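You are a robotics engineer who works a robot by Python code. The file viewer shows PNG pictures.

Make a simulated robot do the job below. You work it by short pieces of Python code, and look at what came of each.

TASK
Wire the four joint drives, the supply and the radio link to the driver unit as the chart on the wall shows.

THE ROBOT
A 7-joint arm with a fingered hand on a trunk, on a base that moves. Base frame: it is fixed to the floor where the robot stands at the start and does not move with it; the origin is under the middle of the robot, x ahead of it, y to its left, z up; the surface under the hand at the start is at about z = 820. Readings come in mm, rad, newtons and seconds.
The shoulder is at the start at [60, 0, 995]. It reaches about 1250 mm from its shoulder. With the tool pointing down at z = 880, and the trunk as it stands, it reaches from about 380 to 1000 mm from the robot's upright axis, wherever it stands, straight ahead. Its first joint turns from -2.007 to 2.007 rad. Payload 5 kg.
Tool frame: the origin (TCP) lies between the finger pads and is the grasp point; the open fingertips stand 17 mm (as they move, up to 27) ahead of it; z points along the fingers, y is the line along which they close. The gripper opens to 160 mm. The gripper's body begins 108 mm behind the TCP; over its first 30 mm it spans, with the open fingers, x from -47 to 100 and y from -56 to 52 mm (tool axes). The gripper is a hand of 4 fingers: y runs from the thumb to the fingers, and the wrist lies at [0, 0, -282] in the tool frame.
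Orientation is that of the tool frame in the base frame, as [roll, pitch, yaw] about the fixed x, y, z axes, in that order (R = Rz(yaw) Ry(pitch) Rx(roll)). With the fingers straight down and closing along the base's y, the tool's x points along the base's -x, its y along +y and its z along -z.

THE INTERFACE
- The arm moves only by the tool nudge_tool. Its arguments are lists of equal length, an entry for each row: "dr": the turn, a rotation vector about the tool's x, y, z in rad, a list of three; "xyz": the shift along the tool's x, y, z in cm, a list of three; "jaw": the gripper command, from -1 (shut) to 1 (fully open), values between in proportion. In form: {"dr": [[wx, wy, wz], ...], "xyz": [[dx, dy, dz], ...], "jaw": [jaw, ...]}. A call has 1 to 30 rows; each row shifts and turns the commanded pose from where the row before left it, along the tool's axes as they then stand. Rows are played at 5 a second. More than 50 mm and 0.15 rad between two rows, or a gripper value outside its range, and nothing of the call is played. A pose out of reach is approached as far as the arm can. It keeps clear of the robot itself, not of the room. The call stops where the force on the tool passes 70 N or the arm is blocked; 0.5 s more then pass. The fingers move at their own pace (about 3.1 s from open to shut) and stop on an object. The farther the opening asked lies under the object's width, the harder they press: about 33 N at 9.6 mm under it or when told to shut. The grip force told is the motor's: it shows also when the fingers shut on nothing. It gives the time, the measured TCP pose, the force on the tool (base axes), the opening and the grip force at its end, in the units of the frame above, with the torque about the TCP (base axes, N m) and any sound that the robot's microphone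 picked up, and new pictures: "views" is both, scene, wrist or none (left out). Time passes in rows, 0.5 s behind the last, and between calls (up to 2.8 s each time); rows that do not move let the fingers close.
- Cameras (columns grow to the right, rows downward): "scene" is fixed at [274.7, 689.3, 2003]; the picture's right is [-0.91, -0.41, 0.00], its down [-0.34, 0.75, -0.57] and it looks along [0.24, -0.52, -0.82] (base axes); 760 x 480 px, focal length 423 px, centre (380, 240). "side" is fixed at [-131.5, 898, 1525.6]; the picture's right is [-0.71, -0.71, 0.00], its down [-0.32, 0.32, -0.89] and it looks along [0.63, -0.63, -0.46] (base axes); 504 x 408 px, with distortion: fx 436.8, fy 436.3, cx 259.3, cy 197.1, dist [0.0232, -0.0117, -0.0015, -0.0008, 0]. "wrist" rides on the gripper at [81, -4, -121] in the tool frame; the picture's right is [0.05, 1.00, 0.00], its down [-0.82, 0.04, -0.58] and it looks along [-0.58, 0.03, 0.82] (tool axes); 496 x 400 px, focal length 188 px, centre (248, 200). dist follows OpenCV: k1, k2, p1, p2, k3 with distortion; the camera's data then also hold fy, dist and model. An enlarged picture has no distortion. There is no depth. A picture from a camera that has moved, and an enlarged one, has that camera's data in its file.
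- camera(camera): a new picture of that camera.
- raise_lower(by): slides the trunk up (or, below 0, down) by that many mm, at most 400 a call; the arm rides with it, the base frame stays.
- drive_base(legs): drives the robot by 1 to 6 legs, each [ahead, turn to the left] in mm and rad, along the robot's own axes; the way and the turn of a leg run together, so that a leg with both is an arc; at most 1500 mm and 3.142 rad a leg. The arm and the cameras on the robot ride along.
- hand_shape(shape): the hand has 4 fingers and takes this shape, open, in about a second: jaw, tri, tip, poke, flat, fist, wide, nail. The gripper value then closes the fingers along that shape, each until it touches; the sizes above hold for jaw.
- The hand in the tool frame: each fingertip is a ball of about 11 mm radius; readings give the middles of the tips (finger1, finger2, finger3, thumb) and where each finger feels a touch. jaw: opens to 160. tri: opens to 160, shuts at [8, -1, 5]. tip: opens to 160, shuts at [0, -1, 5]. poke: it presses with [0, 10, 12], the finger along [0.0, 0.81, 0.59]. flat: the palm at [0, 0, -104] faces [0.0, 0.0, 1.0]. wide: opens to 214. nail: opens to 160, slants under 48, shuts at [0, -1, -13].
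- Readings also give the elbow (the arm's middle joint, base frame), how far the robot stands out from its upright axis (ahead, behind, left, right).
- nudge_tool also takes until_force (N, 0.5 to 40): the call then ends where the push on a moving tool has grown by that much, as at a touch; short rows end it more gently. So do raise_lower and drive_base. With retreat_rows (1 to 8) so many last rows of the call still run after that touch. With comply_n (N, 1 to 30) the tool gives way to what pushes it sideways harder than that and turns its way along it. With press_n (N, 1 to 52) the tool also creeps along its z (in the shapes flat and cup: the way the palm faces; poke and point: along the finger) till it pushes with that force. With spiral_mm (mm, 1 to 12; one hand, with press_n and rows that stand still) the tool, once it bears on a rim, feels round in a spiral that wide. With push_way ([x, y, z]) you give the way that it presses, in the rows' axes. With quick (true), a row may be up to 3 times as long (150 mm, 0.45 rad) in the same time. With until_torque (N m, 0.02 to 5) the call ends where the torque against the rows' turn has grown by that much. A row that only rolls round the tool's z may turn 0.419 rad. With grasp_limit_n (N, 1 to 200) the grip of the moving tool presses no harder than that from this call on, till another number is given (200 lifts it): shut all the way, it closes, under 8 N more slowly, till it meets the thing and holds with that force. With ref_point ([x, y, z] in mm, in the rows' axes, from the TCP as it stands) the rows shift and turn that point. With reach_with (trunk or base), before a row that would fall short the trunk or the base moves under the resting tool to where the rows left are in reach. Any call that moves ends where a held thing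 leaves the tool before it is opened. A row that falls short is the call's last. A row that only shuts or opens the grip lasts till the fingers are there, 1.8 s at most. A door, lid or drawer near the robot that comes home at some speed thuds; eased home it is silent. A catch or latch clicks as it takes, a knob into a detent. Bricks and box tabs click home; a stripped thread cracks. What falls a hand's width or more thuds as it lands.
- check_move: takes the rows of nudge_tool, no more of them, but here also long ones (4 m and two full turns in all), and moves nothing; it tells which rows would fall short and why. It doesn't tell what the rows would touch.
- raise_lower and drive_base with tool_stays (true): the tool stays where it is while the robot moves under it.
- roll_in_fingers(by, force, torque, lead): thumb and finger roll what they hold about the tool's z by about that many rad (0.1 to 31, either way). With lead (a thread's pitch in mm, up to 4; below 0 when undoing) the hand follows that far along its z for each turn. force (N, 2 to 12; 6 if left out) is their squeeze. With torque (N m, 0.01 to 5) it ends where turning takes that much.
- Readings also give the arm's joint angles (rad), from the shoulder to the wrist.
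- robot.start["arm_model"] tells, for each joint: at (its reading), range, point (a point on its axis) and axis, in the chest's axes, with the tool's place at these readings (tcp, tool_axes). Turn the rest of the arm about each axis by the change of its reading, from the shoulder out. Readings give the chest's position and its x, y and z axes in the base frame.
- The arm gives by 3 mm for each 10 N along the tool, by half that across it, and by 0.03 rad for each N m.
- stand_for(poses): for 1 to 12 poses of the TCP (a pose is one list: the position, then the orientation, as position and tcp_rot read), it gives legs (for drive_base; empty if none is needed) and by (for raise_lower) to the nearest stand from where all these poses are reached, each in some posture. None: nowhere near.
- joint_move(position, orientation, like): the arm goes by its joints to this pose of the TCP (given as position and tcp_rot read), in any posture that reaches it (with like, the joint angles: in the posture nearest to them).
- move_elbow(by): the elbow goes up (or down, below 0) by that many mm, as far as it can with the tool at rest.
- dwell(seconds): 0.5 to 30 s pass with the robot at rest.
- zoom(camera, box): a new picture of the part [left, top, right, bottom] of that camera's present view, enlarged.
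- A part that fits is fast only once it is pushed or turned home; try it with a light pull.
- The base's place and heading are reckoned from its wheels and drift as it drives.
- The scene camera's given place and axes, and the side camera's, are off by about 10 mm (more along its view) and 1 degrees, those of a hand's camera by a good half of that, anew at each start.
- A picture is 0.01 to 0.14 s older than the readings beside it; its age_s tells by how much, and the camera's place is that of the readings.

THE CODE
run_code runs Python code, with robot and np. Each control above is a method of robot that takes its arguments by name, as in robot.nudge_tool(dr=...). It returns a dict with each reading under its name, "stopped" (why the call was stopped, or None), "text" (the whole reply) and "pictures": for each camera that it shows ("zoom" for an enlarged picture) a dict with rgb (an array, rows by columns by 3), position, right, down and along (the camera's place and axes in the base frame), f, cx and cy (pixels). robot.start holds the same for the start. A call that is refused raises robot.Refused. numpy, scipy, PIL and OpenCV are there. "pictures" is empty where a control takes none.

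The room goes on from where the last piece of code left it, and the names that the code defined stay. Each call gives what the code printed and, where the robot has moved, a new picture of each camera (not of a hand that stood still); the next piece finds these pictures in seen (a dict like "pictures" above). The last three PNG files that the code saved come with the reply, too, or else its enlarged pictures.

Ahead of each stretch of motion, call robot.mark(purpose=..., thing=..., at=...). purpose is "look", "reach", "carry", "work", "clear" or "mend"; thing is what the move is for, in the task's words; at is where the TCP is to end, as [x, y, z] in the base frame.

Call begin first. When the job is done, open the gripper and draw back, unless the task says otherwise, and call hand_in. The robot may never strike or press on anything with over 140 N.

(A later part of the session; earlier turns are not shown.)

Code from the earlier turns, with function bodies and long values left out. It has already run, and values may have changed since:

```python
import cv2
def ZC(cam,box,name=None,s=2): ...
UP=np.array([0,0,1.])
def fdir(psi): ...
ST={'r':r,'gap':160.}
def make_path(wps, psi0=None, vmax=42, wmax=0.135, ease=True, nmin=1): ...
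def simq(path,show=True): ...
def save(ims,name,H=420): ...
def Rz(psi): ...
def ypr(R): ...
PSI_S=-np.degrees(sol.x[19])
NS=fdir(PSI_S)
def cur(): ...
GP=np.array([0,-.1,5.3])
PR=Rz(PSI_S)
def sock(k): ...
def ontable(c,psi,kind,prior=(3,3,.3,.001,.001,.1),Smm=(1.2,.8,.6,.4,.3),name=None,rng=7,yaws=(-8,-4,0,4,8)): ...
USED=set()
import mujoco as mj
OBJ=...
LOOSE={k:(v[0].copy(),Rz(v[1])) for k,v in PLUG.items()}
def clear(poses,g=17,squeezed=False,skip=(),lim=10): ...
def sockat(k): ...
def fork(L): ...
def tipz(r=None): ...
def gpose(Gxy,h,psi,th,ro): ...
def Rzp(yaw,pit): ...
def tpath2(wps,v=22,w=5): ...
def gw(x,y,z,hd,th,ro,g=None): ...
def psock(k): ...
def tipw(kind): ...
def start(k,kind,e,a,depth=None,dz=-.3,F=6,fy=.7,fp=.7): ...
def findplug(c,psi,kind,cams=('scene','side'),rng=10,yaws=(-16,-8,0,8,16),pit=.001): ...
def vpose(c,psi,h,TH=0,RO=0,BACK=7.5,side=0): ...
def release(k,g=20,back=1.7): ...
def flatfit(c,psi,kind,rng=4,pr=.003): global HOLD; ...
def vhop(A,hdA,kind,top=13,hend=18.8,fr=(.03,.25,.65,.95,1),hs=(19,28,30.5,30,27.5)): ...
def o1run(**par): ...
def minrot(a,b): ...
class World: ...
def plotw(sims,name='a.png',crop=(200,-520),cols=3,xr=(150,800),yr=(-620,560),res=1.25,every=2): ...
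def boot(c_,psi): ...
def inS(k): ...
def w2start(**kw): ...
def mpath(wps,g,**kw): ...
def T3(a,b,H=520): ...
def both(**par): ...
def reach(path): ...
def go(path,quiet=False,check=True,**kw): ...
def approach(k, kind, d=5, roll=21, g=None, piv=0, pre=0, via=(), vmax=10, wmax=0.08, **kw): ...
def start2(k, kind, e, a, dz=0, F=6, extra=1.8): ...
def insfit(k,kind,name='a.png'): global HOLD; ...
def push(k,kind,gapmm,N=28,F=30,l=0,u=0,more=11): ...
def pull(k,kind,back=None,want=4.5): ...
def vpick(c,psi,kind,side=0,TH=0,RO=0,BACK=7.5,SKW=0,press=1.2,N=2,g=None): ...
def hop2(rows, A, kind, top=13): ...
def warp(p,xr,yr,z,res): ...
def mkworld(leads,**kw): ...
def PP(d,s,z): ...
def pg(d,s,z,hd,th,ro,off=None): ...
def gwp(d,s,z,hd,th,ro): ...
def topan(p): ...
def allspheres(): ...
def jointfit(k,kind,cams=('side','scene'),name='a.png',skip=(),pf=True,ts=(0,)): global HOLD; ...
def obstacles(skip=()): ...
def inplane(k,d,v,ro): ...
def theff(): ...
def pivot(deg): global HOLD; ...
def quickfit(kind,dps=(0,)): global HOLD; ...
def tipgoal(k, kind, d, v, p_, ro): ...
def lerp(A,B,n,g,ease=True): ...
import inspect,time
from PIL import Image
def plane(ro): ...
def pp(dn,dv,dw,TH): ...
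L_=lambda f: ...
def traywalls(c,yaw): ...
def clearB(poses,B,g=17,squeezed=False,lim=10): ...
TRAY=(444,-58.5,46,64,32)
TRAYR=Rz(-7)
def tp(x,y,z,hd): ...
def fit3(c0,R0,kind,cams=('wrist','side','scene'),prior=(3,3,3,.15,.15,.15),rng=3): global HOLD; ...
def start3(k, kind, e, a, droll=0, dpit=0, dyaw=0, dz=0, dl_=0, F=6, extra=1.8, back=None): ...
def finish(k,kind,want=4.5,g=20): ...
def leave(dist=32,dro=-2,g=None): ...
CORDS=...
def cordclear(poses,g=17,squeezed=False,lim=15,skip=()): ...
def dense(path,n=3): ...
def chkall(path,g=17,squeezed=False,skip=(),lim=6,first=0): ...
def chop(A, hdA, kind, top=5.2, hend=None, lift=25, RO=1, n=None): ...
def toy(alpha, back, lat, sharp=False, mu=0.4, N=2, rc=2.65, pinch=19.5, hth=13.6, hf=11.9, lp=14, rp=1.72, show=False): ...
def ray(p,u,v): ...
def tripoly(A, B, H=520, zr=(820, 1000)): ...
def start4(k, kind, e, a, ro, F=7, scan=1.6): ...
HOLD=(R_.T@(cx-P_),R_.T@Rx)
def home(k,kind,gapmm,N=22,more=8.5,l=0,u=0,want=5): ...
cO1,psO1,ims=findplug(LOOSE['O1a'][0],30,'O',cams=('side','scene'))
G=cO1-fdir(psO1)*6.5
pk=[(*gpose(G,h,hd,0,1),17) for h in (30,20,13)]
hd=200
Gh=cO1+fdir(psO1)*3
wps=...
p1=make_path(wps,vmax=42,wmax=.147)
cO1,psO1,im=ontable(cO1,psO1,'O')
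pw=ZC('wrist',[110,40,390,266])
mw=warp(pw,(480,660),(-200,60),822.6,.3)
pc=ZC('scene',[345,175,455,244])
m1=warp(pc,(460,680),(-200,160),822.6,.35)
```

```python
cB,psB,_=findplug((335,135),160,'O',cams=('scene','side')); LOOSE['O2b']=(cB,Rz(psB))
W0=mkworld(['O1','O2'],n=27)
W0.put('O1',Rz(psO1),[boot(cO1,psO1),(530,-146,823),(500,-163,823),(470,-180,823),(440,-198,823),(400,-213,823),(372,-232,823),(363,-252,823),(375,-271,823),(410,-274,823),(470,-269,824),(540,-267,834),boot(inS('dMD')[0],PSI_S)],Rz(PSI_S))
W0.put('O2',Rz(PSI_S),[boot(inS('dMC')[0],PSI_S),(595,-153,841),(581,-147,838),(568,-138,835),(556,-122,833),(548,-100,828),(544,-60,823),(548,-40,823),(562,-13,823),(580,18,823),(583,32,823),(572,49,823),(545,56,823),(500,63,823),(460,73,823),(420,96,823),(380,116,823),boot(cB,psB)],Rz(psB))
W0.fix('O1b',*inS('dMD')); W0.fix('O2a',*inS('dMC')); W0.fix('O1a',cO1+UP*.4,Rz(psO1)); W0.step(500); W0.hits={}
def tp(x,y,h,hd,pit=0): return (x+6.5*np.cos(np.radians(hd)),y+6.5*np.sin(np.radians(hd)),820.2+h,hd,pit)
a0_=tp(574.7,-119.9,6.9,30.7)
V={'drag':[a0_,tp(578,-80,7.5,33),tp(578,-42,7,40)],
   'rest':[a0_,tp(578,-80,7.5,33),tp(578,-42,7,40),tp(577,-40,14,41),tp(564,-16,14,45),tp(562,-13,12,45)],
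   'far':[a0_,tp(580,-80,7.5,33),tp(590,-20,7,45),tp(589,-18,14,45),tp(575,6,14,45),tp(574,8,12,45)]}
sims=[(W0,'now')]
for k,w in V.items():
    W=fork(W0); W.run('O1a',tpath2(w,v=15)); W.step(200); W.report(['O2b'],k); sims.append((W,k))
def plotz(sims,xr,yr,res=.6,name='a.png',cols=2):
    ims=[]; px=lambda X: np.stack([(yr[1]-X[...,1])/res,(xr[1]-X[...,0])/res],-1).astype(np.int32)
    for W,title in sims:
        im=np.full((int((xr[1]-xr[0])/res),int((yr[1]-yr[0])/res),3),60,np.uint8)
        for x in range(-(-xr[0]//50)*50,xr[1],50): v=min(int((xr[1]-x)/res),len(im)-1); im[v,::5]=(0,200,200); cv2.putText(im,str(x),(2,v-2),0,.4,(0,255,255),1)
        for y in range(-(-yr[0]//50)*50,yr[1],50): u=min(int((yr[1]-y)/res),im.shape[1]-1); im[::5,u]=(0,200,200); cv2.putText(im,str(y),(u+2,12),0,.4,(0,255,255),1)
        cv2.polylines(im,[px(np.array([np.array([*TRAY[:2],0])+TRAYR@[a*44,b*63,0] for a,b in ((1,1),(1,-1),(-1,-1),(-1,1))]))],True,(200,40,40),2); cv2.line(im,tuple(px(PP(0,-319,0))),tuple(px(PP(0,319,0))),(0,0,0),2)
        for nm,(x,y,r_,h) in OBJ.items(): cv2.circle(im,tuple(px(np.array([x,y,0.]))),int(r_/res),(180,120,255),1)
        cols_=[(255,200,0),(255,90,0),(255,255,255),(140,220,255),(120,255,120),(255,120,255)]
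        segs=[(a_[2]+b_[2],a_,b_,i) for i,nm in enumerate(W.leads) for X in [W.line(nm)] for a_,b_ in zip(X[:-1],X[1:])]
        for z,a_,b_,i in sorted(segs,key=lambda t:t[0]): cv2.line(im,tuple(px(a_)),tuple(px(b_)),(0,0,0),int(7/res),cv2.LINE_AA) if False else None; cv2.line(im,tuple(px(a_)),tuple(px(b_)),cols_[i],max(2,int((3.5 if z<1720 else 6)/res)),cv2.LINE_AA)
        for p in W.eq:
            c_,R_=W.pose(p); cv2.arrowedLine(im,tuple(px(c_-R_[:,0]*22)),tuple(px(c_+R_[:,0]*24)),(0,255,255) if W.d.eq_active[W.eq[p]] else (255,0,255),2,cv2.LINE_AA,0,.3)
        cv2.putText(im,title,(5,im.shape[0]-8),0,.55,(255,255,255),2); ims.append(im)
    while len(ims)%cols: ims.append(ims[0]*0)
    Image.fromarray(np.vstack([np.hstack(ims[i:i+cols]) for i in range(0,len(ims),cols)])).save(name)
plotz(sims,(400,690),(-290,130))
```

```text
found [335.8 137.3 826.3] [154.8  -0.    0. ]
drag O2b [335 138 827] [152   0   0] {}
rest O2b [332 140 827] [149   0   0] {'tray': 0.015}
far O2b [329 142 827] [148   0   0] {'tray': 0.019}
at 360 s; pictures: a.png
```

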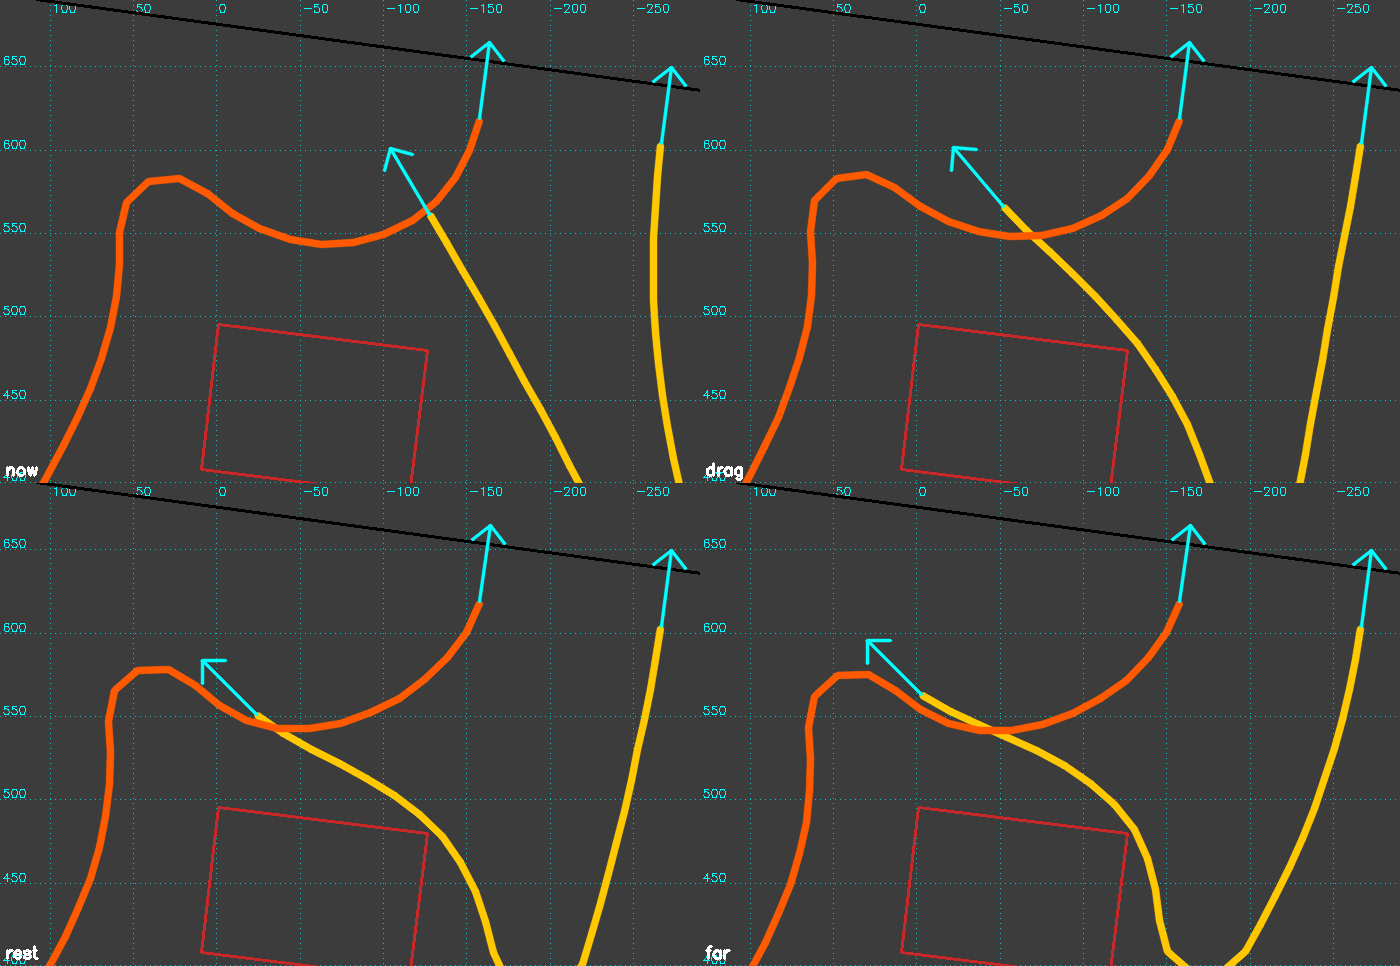

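```python
def brush(W,nm,pts,v=60,r=9):
    # a fingertip (soft disc) pushes the cord along pts at bench height
    pts=np.array(pts,float); L=np.r_[0,np.cumsum(np.linalg.norm(np.diff(pts,axis=0),axis=1))]; N=int(L[-1]/v/.002); ids=[W.m.body(f'{nm}s{i}').id for i in range(W.n)]
    for j in range(N):
        c=np.array([np.interp(j/N*L[-1],L,pts[:,k]) for k in (0,1)]); X=W.d.xpos[ids]*1000; A,B=X[:-1],X[1:]; t=np.clip(((c-A[:,:2])*(B-A)[:,:2]).sum(1)/((B-A)[:,:2]**2).sum(1),0,1); Q=A+(B-A)*t[:,None]; dd=np.linalg.norm(Q[:,:2]-c,axis=1); i=dd.argmin()
        W.d.xfrc_applied[:]=0
        if dd[i]<r+2.5:
            F=np.r_[(Q[i,:2]-c)/dd[i]*(r+2.5-dd[i])*.05,0]; W.d.xfrc_applied[ids[i],:3]=F; W.d.xfrc_applied[ids[i],3:]=np.cross(Q[i]/1000-W.d.xipos[ids[i]],F)
        mj.mj_step(W.m,W.d)
    W.d.xfrc_applied[:]=0; W.step(300)
sims=[]
for k,pts in {'b1':[(566,-62),(516,-52)],'b2':[(572,-35),(545,-28),(516,-32)]}.items():
    W=fork(W0); W.free('O1a'); brush(W,'O2',pts); W.report(['O1a','O2b'],k); sims.append((fork(W),k))
    c_,R_=W.pose('O1a'); W.fix('O1a'); W.run('O1a',tpath2([(*c_,ypr(R_)[0],0),tp(580,-85,7.5,33),tp(580,-45,7,40)],v=15)); W.step(200); sims.append((W,k+' drag'))
plotz(sims,(400,690),(-290,130))
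```

```text
b1 O1a [ 581 -116  827] [31  0  0] | O2b [320 149 827] [140   0   0] {}
b2 O1a [ 581 -116  827] [31  0  0] | O2b [307 158 827] [130   0   0] {}
at 360 s; pictures: a.png
```

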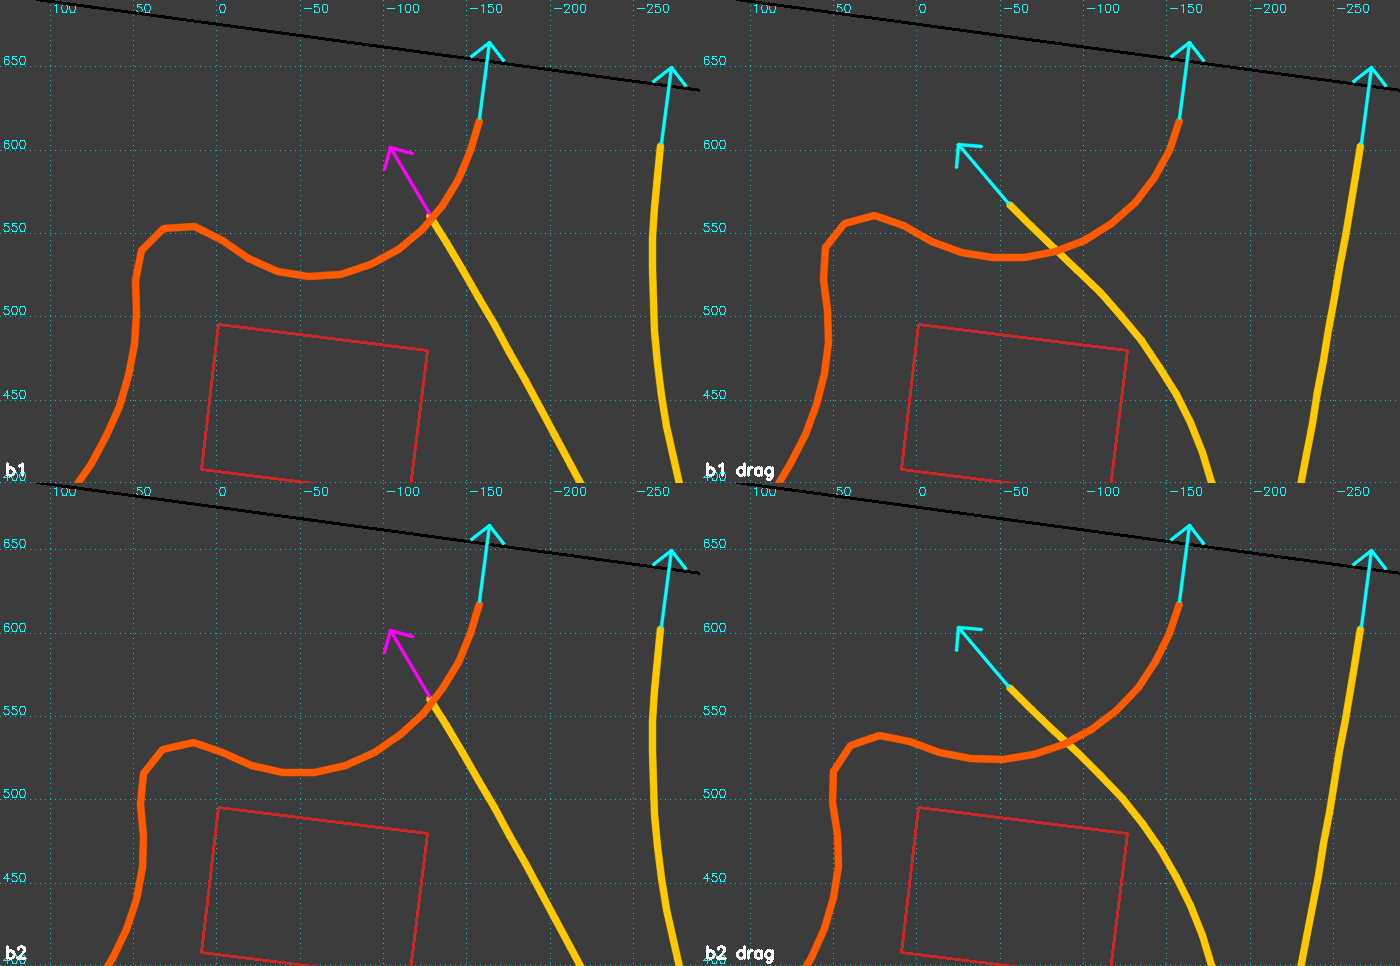

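```python
src=inspect.getsource(toy)
src=src.replace("def toy(","def toyrim(").replace("rc=2.65,","rc=2.65,w=1.0,dep=7,")
a_=src.index("    d=fdir(alpha)"); b_=src.index("    fg=lambda")
src=src[:a_]+"    ch=f'<geom type=\"box\" size=\".05 {w/1e3} .016\" pos=\"{-back/1e3} {lat/1e3} .016\" quat=\"{v3(q4(Rz(alpha)))}\"/>'; z0=33\n"+src[b_:]
src=src.replace("D.ctrl[0]=-z0/1e3*","D.ctrl[0]=-(dep+1)/1e3*")
exec(src)
for sharp in (False,True):
  for N in (1,2):
    print('sharp',sharp,'N',N)
    for al,bk,lt in ((0,0,0),(0,0,-1.5),(0,0,1.5),(0,0,-3),(0,0,3),(15,0,0),(15,0,2),(15,0,-2),(-15,0,2),(-15,0,-2),(25,2,0)): print('  ',al,bk,lt,toyrim(al,bk,lt,sharp,.4,N,lp=9.5,rp=2.75))
pw=ZC('wrist',[250,0,496,198]); mw=warp(pw,(410,520),(-150,20),852.2,.16); Image.fromarray(mw).save('a.png')
```

```text
sharp False N 1
   0 0 0 top -7.4 front 19 p -0 r +2 y +0
   0 0 -1.5 top -7.4 front 18 p -0 r +1 y +0
   0 0 1.5 top -7.3 front 19 p -0 r +3 y -0
   0 0 -3 top -7.3 front 19 p -0 r +0 y +1
   0 0 3 top -7.2 front 19 p -0 r +5 y -0
   15 0 0 top -7.4 front 19 p +0 r +2 y +1
   15 0 2 top -7.3 front 19 p +1 r +5 y +0
   15 0 -2 top -7.4 front 18 p +0 r +1 y +1
   -15 0 2 top -7.3 front 19 p -1 r +3 y -1
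   -15 0 -2 top -7.3 front 19 p -0 r +1 y -0
   25 2 0 top -7.3 front 19 p +2 r +3 y +1
sharp False N 2
   0 0 0 top -7.3 front 18 p -0 r +2 y +1
   0 0 -1.5 top -7.3 front 18 p -0 r +1 y +1
   0 0 1.5 top -7.3 front 18 p -0 r +3 y -0
   0 0 -3 top -7.3 front 18 p -0 r +1 y +1
   0 0 3 top -7.1 front 18 p -0 r +5 y -1
   15 0 0 top -7.3 front 18 p +1 r +2 y +1
   15 0 2 top -7.2 front 19 p +1 r +5 y +0
   15 0 -2 top -7.3 front 18 p +0 r +1 y +1
   -15 0 2 top -7.3 front 18 p -1 r +3 y -1
   -15 0 -2 top -7.3 front 19 p -0 r +1 y +0
   25 2 0 top -7.3 front 19 p +1 r +3 y +1
sharp True N 1
   0 0 0 top -7.4 front 20 p -0 r +2 y -0
   0 0 -1.5 top -7.4 front 20 p -0 r +1 y +0
   0 0 1.5 top -7.3 front 20 p +0 r +3 y -0
   0 0 -3 top -7.3 front 20 p -0 r +0 y +0
   0 0 3 top -7.2 front 20 p +0 r +5 y -0
   15 0 0 top -7.4 front 20 p +1 r +2 y -0
   15 0 2 top -7.3 front 20 p +1 r +4 y -0
   15 0 -2 top -7.4 front 19 p +0 r +1 y +0
   -15 0 2 top -7.3 front 19 p -1 r +3 y -0
   -15 0 -2 top -7.4 front 20 p -0 r +1 y +0
   25 2 0 top -7.3 front 20 p +1 r +3 y -0
sharp True N 2
   0 0 0 top -7.3 front 20 p -0 r +2 y -0
   0 0 -1.5 top -7.3 front 20 p -0 r +1 y +0
   0 0 1.5 top -7.3 front 20 p -0 r +4 y -0
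   0 0 -3 top -7.3 front 20 p -0 r +0 y +0
   0 0 3 top -7.1 front 20 p -0 r +5 y -0
   15 0 0 top -7.3 front 20 p +1 r +3 y +0
   15 0 2 top -7.2 front 20 p +1 r +4 y -0
   15 0 -2 top -7.3 front 19 p +0 r +1 y +0
   -15 0 2 top -7.2 front 19 p -1 r +4 y -0
   -15 0 -2 top -7.3 front 20 p -0 r +1 y +0
   25 2 0 top -7.3 front 20 p +1 r +3 y -0
at 360 s; pictures: a.png
```

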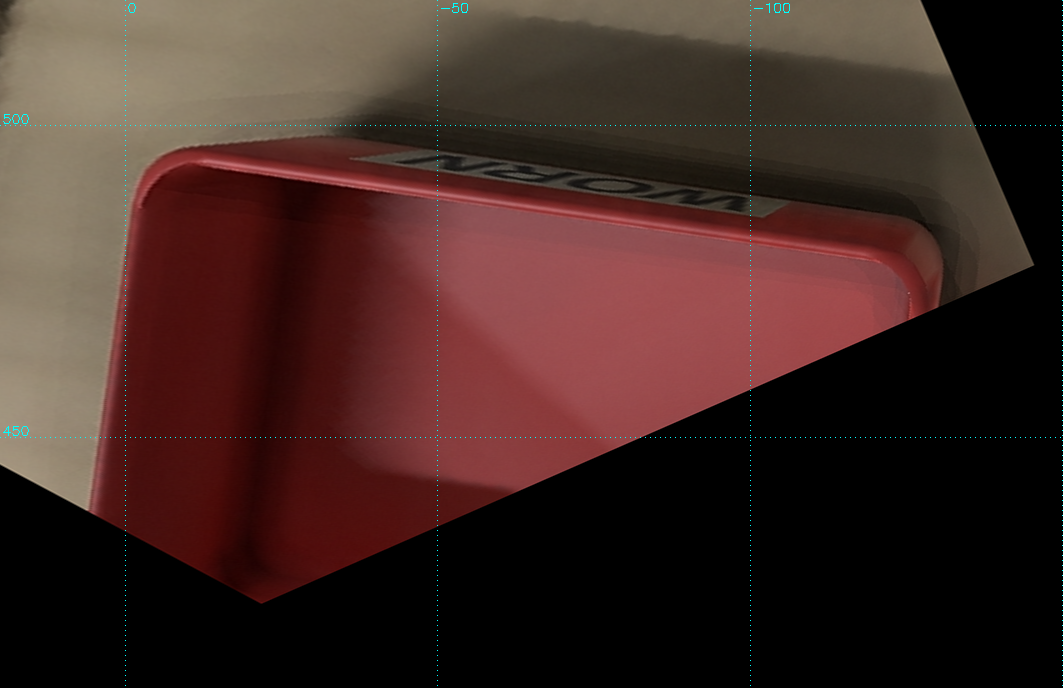

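```python
def runF(W,p,poses,dt=.2):
    out=[]; i=W.eq[p]
    for q in poses:
        W.run(p,[q],dt); d=W.d; idx=np.nonzero((d.efc_type==mj.mjtConstraint.mjCNSTR_EQUALITY)&(d.efc_id==i))[0]; f=d.efc_force[idx]; R=W.pose(p)[1]
        out.append(np.r_[R.T@f[:3],f[3:]*500])
    return np.array(out)
sims=[]
V={'right':[a0_,tp(575,-120,20,30),tp(565,-121,40,27),tp(520,-124,46,19),tp(475,-126,46,12),tp(463,-126,42,10),tp(463,-126,38.7,10),tp(463,-126,38.7,10)],
   'far':[a0_,tp(575,-119,20,33),tp(570,-114,40,41),tp(550,-100,46,49),tp(525,-88,46,57),tp(500,-78,46,65),tp(487,-75,43,70),tp(486,-75,38.7,70),tp(486,-75,38.7,70)]}
for k,w in V.items():
    W=fork(W0); o=runF(W,'O1a',[(np.array(x[:3]),Rzp(x[3],x[4])) for x in w[1:]]); print(k); print(o.round(3)); W.report(['O2b'],k); sims.append((fork(W),k))
    S=sock('EM'); c_,R_=W.pose('O1a'); W.run('O1a',tpath2([(*c_,w[-1][3],0),(c_[0]+15,c_[1]-5,885,w[-1][3]*.8,0),(560,-145,925,5,0),(*(S-NS*25),-8,0),(*(S-NS*13),-8,0)],v=28,w=7)); W.step(300); W.report(['O2b'],k); sims.append((W,k+' EM'))
plotz(sims,(300,690),(-330,130),res=.7)
```

```text
right
[[ -0.009  -0.     -0.09   -0.017   1.814  -0.073]
 [  0.127  -0.007  -0.215  -0.103   3.555  -1.095]
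 [  0.048  -0.03   -0.175  -0.037   2.863  -1.925]
 [  1.769  -0.507  -0.442  -2.831  -0.866 -15.011]
 [  0.537   0.021  -0.157  -0.1     0.345  -1.101]
 [  0.243   0.022  -0.132  -0.059   1.056  -0.36 ]
 [  0.211   0.02   -0.132  -0.096   1.269  -0.242]]
right O2b [361 121 827] [154   0   0] {'gearK': 0.027, 'tray': 0.106}
right O2b [413  56 827] [150   0   0] {'gearK': 0.03, 'tray': 0.147}
far
[[-0.003  0.007 -0.152  0.027  2.551  0.205]
 [ 0.008 -0.004 -0.206  0.035  3.667  0.308]
 [ 0.119 -0.182 -0.232 -0.47   3.54  -1.281]
 [ 0.035 -0.079 -0.183 -0.053  3.01  -1.218]
 [ 0.024 -0.254 -0.195  0.015  3.719 -3.386]
 [-0.024 -0.564  0.009 -1.308  9.329 -6.483]
 [ 0.024 -0.157 -0.124 -0.226  2.83  -1.317]
 [ 0.021 -0.122 -0.107 -0.238  1.52  -1.279]]
far O2b [310 154 827] [125   0   0] {'tray': 0.116}
far O2b [334 122 827] [135   0   0] {'tray': 0.162}
at 360 s; pictures: a.png
```

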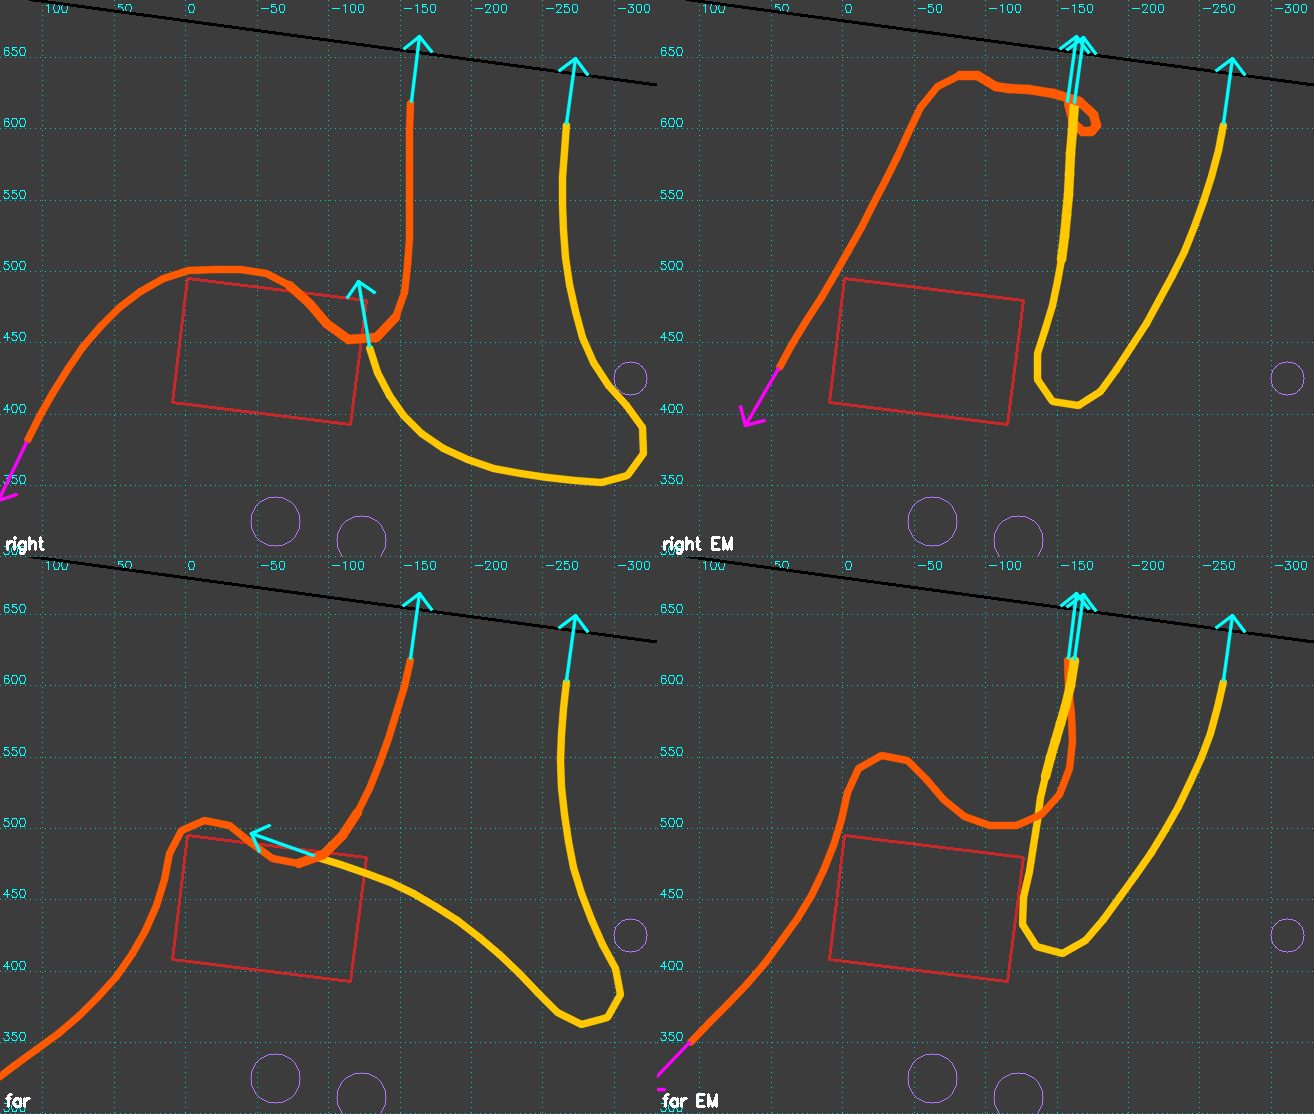

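```python
t0=time.time()
W0=mkworld(['O1','O2','W1','W2'],n=23)
W0.put('O1',Rz(psO1),[boot(cO1,psO1),(530,-146,823),(500,-163,823),(470,-180,823),(440,-198,823),(400,-213,823),(372,-232,823),(363,-252,823),(375,-271,823),(410,-274,823),(470,-269,824),(540,-267,834),boot(inS('dMD')[0],PSI_S)],Rz(PSI_S))
W0.put('O2',Rz(PSI_S),[boot(inS('dMC')[0],PSI_S),(595,-153,841),(581,-147,838),(568,-138,835),(556,-122,833),(548,-100,828),(544,-60,823),(548,-40,823),(562,-13,823),(580,18,823),(583,32,823),(572,49,823),(545,56,823),(500,63,823),(460,73,823),(420,96,823),(380,116,823),boot(cB,psB)],Rz(psB))
W0.put('W2',Rz(PSI_S),[boot(inS('WE')[0],PSI_S),*CORDS['W2up'][1:]+[0,0,6],(408,-265,833),(420,-289,833),(455,-292,833),(490,-258,834),(540,-222,836),(590,-200,841),boot(inS('dEC')[0],PSI_S)],Rz(PSI_S))
W0.put('W1',Rz(PSI_S),[boot(inS('EE')[0],PSI_S),(592,-203,933),(570,-206,912),(545,-213,888),(515,-225,870),(480,-245,862),(440,-268,850),(400,-262,836),(385,-240,832),(400,-228,829),(430,-262,828),(470,-298,827),(540,-305,836),boot(inS('dED')[0],PSI_S)],Rz(PSI_S))
for p_,k_ in (('O1b','dMD'),('O2a','dMC'),('W2a','WE'),('W2b','dEC'),('W1a','EE'),('W1b','dED')): W0.fix(p_,*inS(k_))
W0.fix('O1a',cO1+UP*.4,Rz(psO1)); W0.fix('O2b'); W0.step(600); W0.free('O1a'); W0.hits={}
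S=sock('WM'); b0=(*cB,psB,0); b1=(372,247,842,150,0); end=lambda h:[(*(S-NS*60+UP*30),h,0),(*(S-NS*13),h,0)]
V={'ccw low':[b0,b1,(380,200,900,165,0),(400,50,960,225,0),(450,-130,1000,290,0),(530,-250,1000,340,0)]+end(352),
   'ccw high':[b0,b1,(380,200,930,165,0),(380,30,1080,225,0),(400,-170,1120,290,0),(500,-280,1060,340,0)]+end(352),
   'cw low':[b0,b1,(380,200,900,135,0),(400,50,960,90,0),(450,-130,1000,45,0),(530,-250,1000,5,0)]+end(-8),
   'cw high':[b0,b1,(380,200,930,135,0),(380,30,1080,90,0),(400,-170,1120,45,0),(500,-280,1060,5,0)]+end(-8)}
sims=[]
for k,w in V.items():
    W=fork(W0); W.run('O2b',tpath2(w,v=35,w=8)); W.step(300); W.report(['O1a'],k); sims.append((W,k))
plotz(sims,(300,690),(-360,130),res=.7); print(time.time()-t0)
```

```text
ccw low O1a [ 582 -115  827] [31  0  0] {'tray': 0.042}
ccw high O1a [ 583 -114  827] [32  0  0] {}
cw low O1a [ 582 -115  827] [35  0  0] {'tray': 0.097}
cw high O1a [ 582 -115  827] [31  0  0] {'tray': 0.011}
87.93497776985168
at 360 s; pictures: a.png
```

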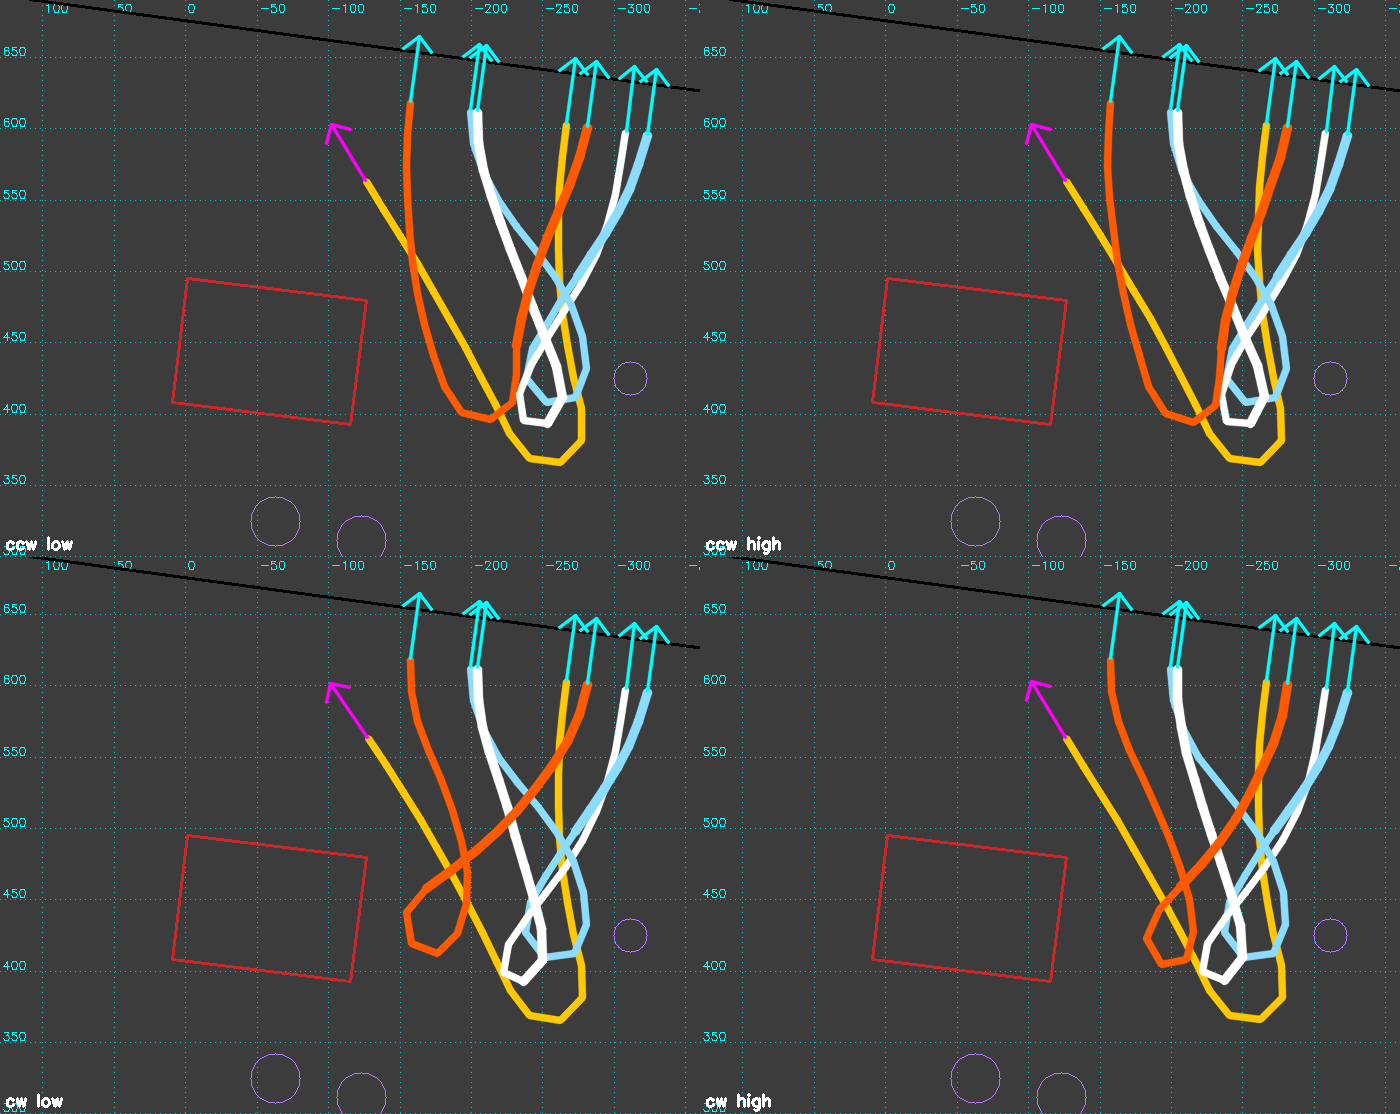

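```python
G=cB-fdir(psB)*6.5
wps=[gw(572,-100,900,198,0,4,16.8),gw(470,10,915,182,0,4,16.8),gw(360,120,895,160,0,2,16.8),gw(G[0],G[1],862,psB,0,1,16.8)]
p1=make_path(wps,psi0=200,vmax=42); chkall(p1,g=17,lim=8)
robot.mark(purpose='reach',thing='orange lead of MOT C, loose plug',at=[342,135,838])
r=go(p1+[p1[-1]])
cB,psB,im=ontable(cB,psB,'O'); c3,ps3,im2=ontable(LOOSE['O3a'][0],149,'O'); print(LOOSE['O3a'][0],ypr(LOOSE['O3a'][1])); save([im,im2],'a.png',450)
```

```text
12 rows {} {}
13 rows: every row is in reach
t 362.8 P [340.3 133.1 867. ] ang [154.9   0.5   0.6] F [-0.3, -0.1, -1.1] T [0.03, -0.02, 0.03] gap 17.4 grip 0.1 stop None
    fingertips: [[29.7, 123.8, -14.6], [0.2, 18.5, 5.6], [-29.4, 125.2, -14.6], [0.1, -21.5, 4.0]]
    joint angles: [-0.459, 1.25, -0.023, 2.382, -0.07, -0.496, -0.616]
    elbow: [498.4, 217.1, 1574.2]
    joints allow a turn about the tool's z of: [4.363, -3.665]
    off aim [-1.14 -1.35 -0.87] [-0.07  0.61  0.02]
on table [336.58 136.49 825.49] [154.5   0.    0. ]
on table [371.29 247.72 825.57] [148.2  -0.   -0. ]
[371.4515 247.9836 826.7003] [148.0206   0.       0.    ]
at 363 s; pictures: scene, wrist, side, a.png
```

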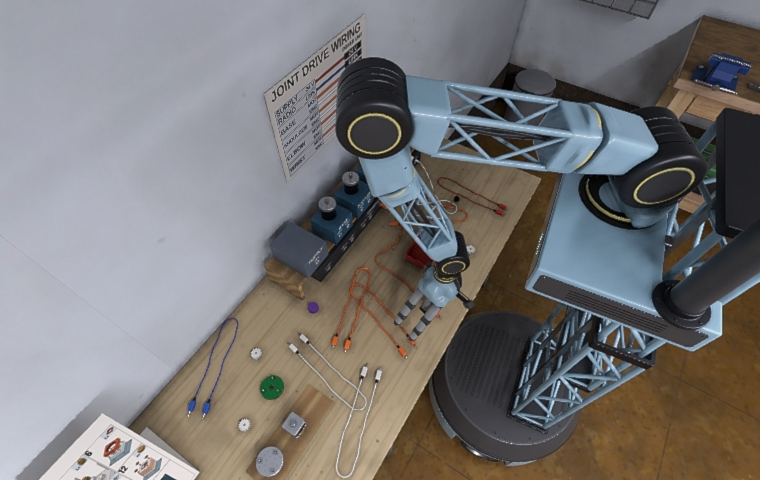

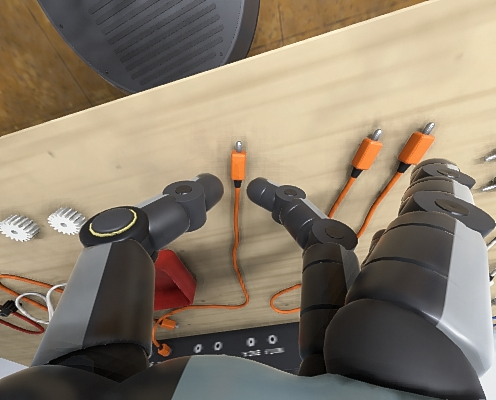

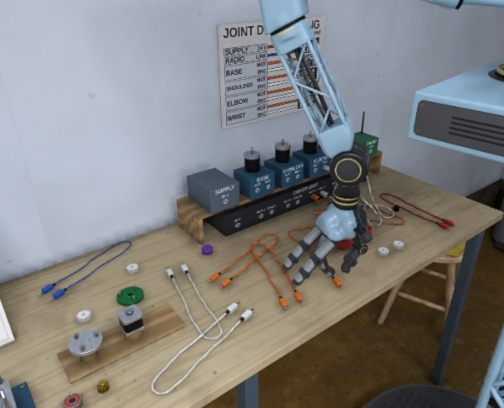

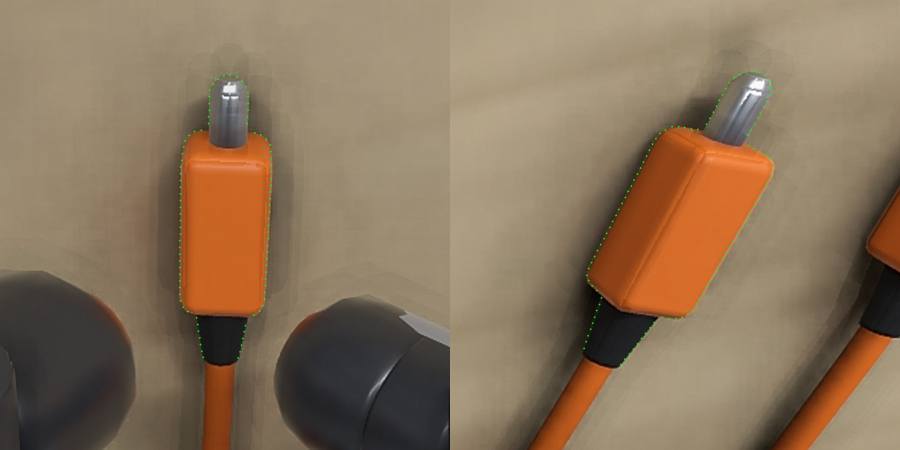

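```python
def phop(cA,psA,kind,hd=None,back=2.5,RO=1,dep=6.3):
    G,hd0,TH,_,hfin=ST['G']; off=cur()[0]-ST['cmd'][0]; A=cA-fdir(psA)*back-off*.6
    return chop(A[:2],psA if hd is None else hd,kind,top=13,hend=hfin+dep,lift=hfin+19,RO=RO)
cc,RR,im0=vpick(cB,psB,'O',RO=1.5,SKW=0,BACK=6.5,g=16.8,N=2.5)
LOOSE.pop('O2b',None)
robot.mark(purpose='reach',thing='orange plug: rest it on a neighbour to grip its flat sides',at=[373,246,843])
cc,RR,im=phop(c3,ps3,'O',hd=143); save([im0,im],'a.png',450)
```

```text
9 rows: every row is in reach
t 365.4 P [340.9 132.5 840. ] ang [154.8   0.1   1. ] F [-0.6, -0.8, 3.9] T [-0.08, 0.0, 0.01] gap 9.4 grip 2.3 stop None
    mean force: [-0.53, -1.24, 3.43]
    fingertips: [[30.5, 114.1, -6.5], [-0.2, 15.3, 5.9], [-30.0, 115.2, -8.2], [-0.3, -17.6, 3.1]]
    touch: [-, [-0.8, 5.5, 6.4], -, [-1.0, -15.2, 14.0]]
    joint angles: [-0.463, 1.312, -0.024, 2.335, -0.068, -0.518, -0.616]
    elbow: [500.6, 217.5, 1545.8]
    joints allow a turn about the tool's z of: [4.014, -3.142]
    off aim [-0.39 -0.6   2.22] [-0.44  0.46  0.29]
   tip heights f1 27.6 f2 13.5 f3 29.1 thumb 15.8
plug [337.7 136.4 825.5] [153.2   0.    0.1] tool c [ 5.58 -0.25 13.87] h by touch [0.7, 10.9]
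   over top: finger 1.5 thumb 3.1 | from front: 18.2 19.1
{'O3a/ftip': 0.6, 'O3a/ttip': 0.4} {}
12 rows: every row is in reach
t 367.9 P [371.6 246.9 845.5] ang [143.4   0.1   0.5] F [0.0, 0.0, 1.1] T [0.0, -0.01, -0.05] gap 8.6 grip 2.1 stop None
    fingertips: [[30.1, 113.0, -5.3], [-0.4, 14.4, 6.3], [-29.6, 113.1, -6.6], [-0.6, -16.9, 3.6]]
    touch: [-, [0.7, 6.8, 6.9], -, [-0.8, -6.5, 3.9]]
    joint angles: [-0.606, 1.243, 0.054, 2.192, 0.157, -0.305, -0.459]
    elbow: [458.7, 277.9, 1578.8]
    joints allow a turn about the tool's z of: [4.712, -4.363]
    off aim [-0.97  0.13  0.95] [-0.35  0.39  0.4 ]
   tip heights f1 30.5 f2 18.0 f3 31.7 thumb 20.5
plug [370.5 249.2 839.2] [138.9   0.8   0.3] tool c [3.12 0.54 5.19] h by touch [0.7, 0.2]
   over top: finger -7.3 thumb -5.6 | from front: 15.0 17.5
at 368 s; pictures: scene, wrist, side, a.png
```

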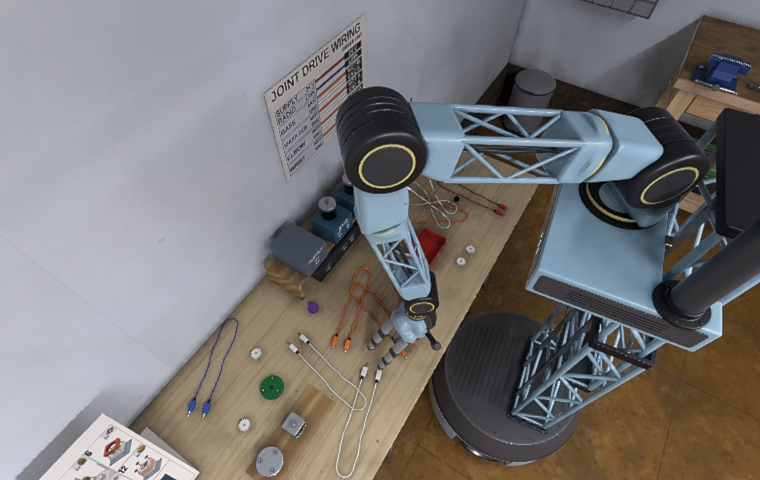

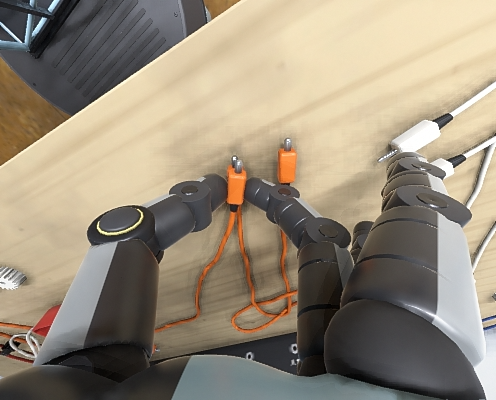

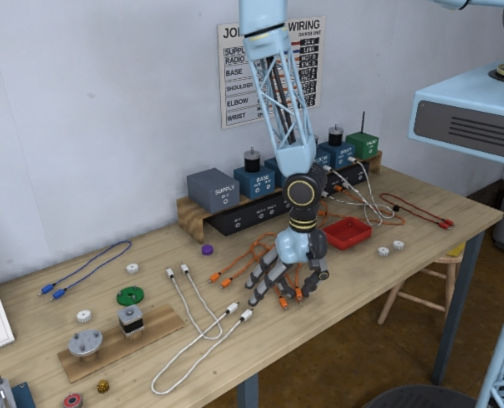

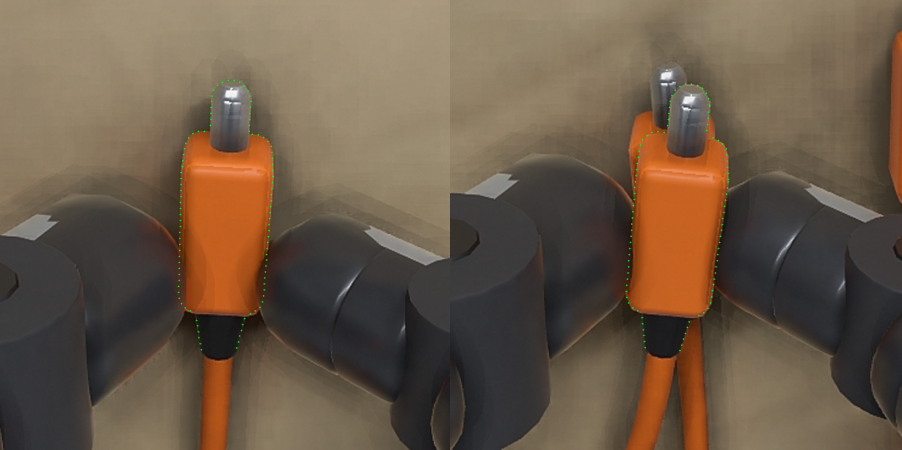

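```python
def tilt(kind,dh=-13,TH1=66,ro=12,up=2.0,back=0,n=11,N=2,skip=()):
    A,hd0,TH0,RO0,_=ST['G']; h0=(ST['cmd'][0]+ST['cmd'][1]@GP)[2]-820.2; fs_=np.cumsum([.5,.9]+[1]*(n-4)+[.9,.6]); fs_/=fs_[-1]
    path=[(*gpose(A-fdir(hd0)*back*f_,h0+up*min(1,f_*2),hd0+dh*f_,TH0+(TH1-TH0)*f_,RO0+(ro-RO0)*f_**.8),3) for f_ in fs_]; path+=[path[-1]]
    print(clear([q[:2] for q in path],g=10,skip=skip,lim=5),cordclear([q[:2] for q in path]))
    r=go(path,grasp_limit_n=N); tipz(); ST['G']=(A-fdir(hd0)*back,hd0+dh,TH1,ro,0); pivot(-(TH1-TH0)*.92)
    t0,(p_,c_,R__)=quickfit(kind,dps=(-7,0,7)); cc,RR,ims=fit3(c_,R__,kind,rng=0); save(ims,'a.png',450); return cc,RR
robot.mark(purpose='carry',thing='orange plug for WRIST MOT: tilt the hand behind it',at=sockat('WM'))
cc,RR=tilt('O',dh=-10,up=1.0,back=3.5,N=1.5,skip=('O3a',))
```

```text
{'table/tnail': 1.2, 'table/ttip': 3.1, 'table/tDIP': 3.1} {}
12 rows: every row is in reach
t 370.9 P [379.3 239.5 843.3] ang [133.1  66.1  11.7] F [0.3, -0.8, 0.1] T [-0.02, -0.04, 0.01] gap 8.3 grip 1.8 stop None
    fingertips: [[29.8, 117.2, -8.7], [-0.8, 13.8, 5.8], [-30.2, 116.7, -8.6], [0.2, -15.3, 3.8]]
    touch: [-, [1.2, 6.0, 5.9], -, [-0.5, -7.3, 2.5]]
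    joint angles: [0.635, 1.829, 0.665, 1.703, -0.269, 0.759, -0.976]
    elbow: [455.9, -261.6, 1297.3]
    joints allow a turn about the tool's z of: [5.061, 0.0]
    off aim [ 0.3  -1.14  0.23] [0.08 0.25 0.2 ]
   tip heights f1 75.5 f2 21.1 f3 21.7 thumb 16.8
quick: score 0.49 th_eff 59.4   over top: finger -6.4 thumb -6.8 | from front: 12.6 18.5
plug [375.  245.2 839.7] [127.5  -7.7  -7.7] th_eff 59.8 skew -7.1   over top: finger -6.0 thumb -6.9 | from front: 12.9 18.6
at 371 s; pictures: scene, wrist, side, a.png
```

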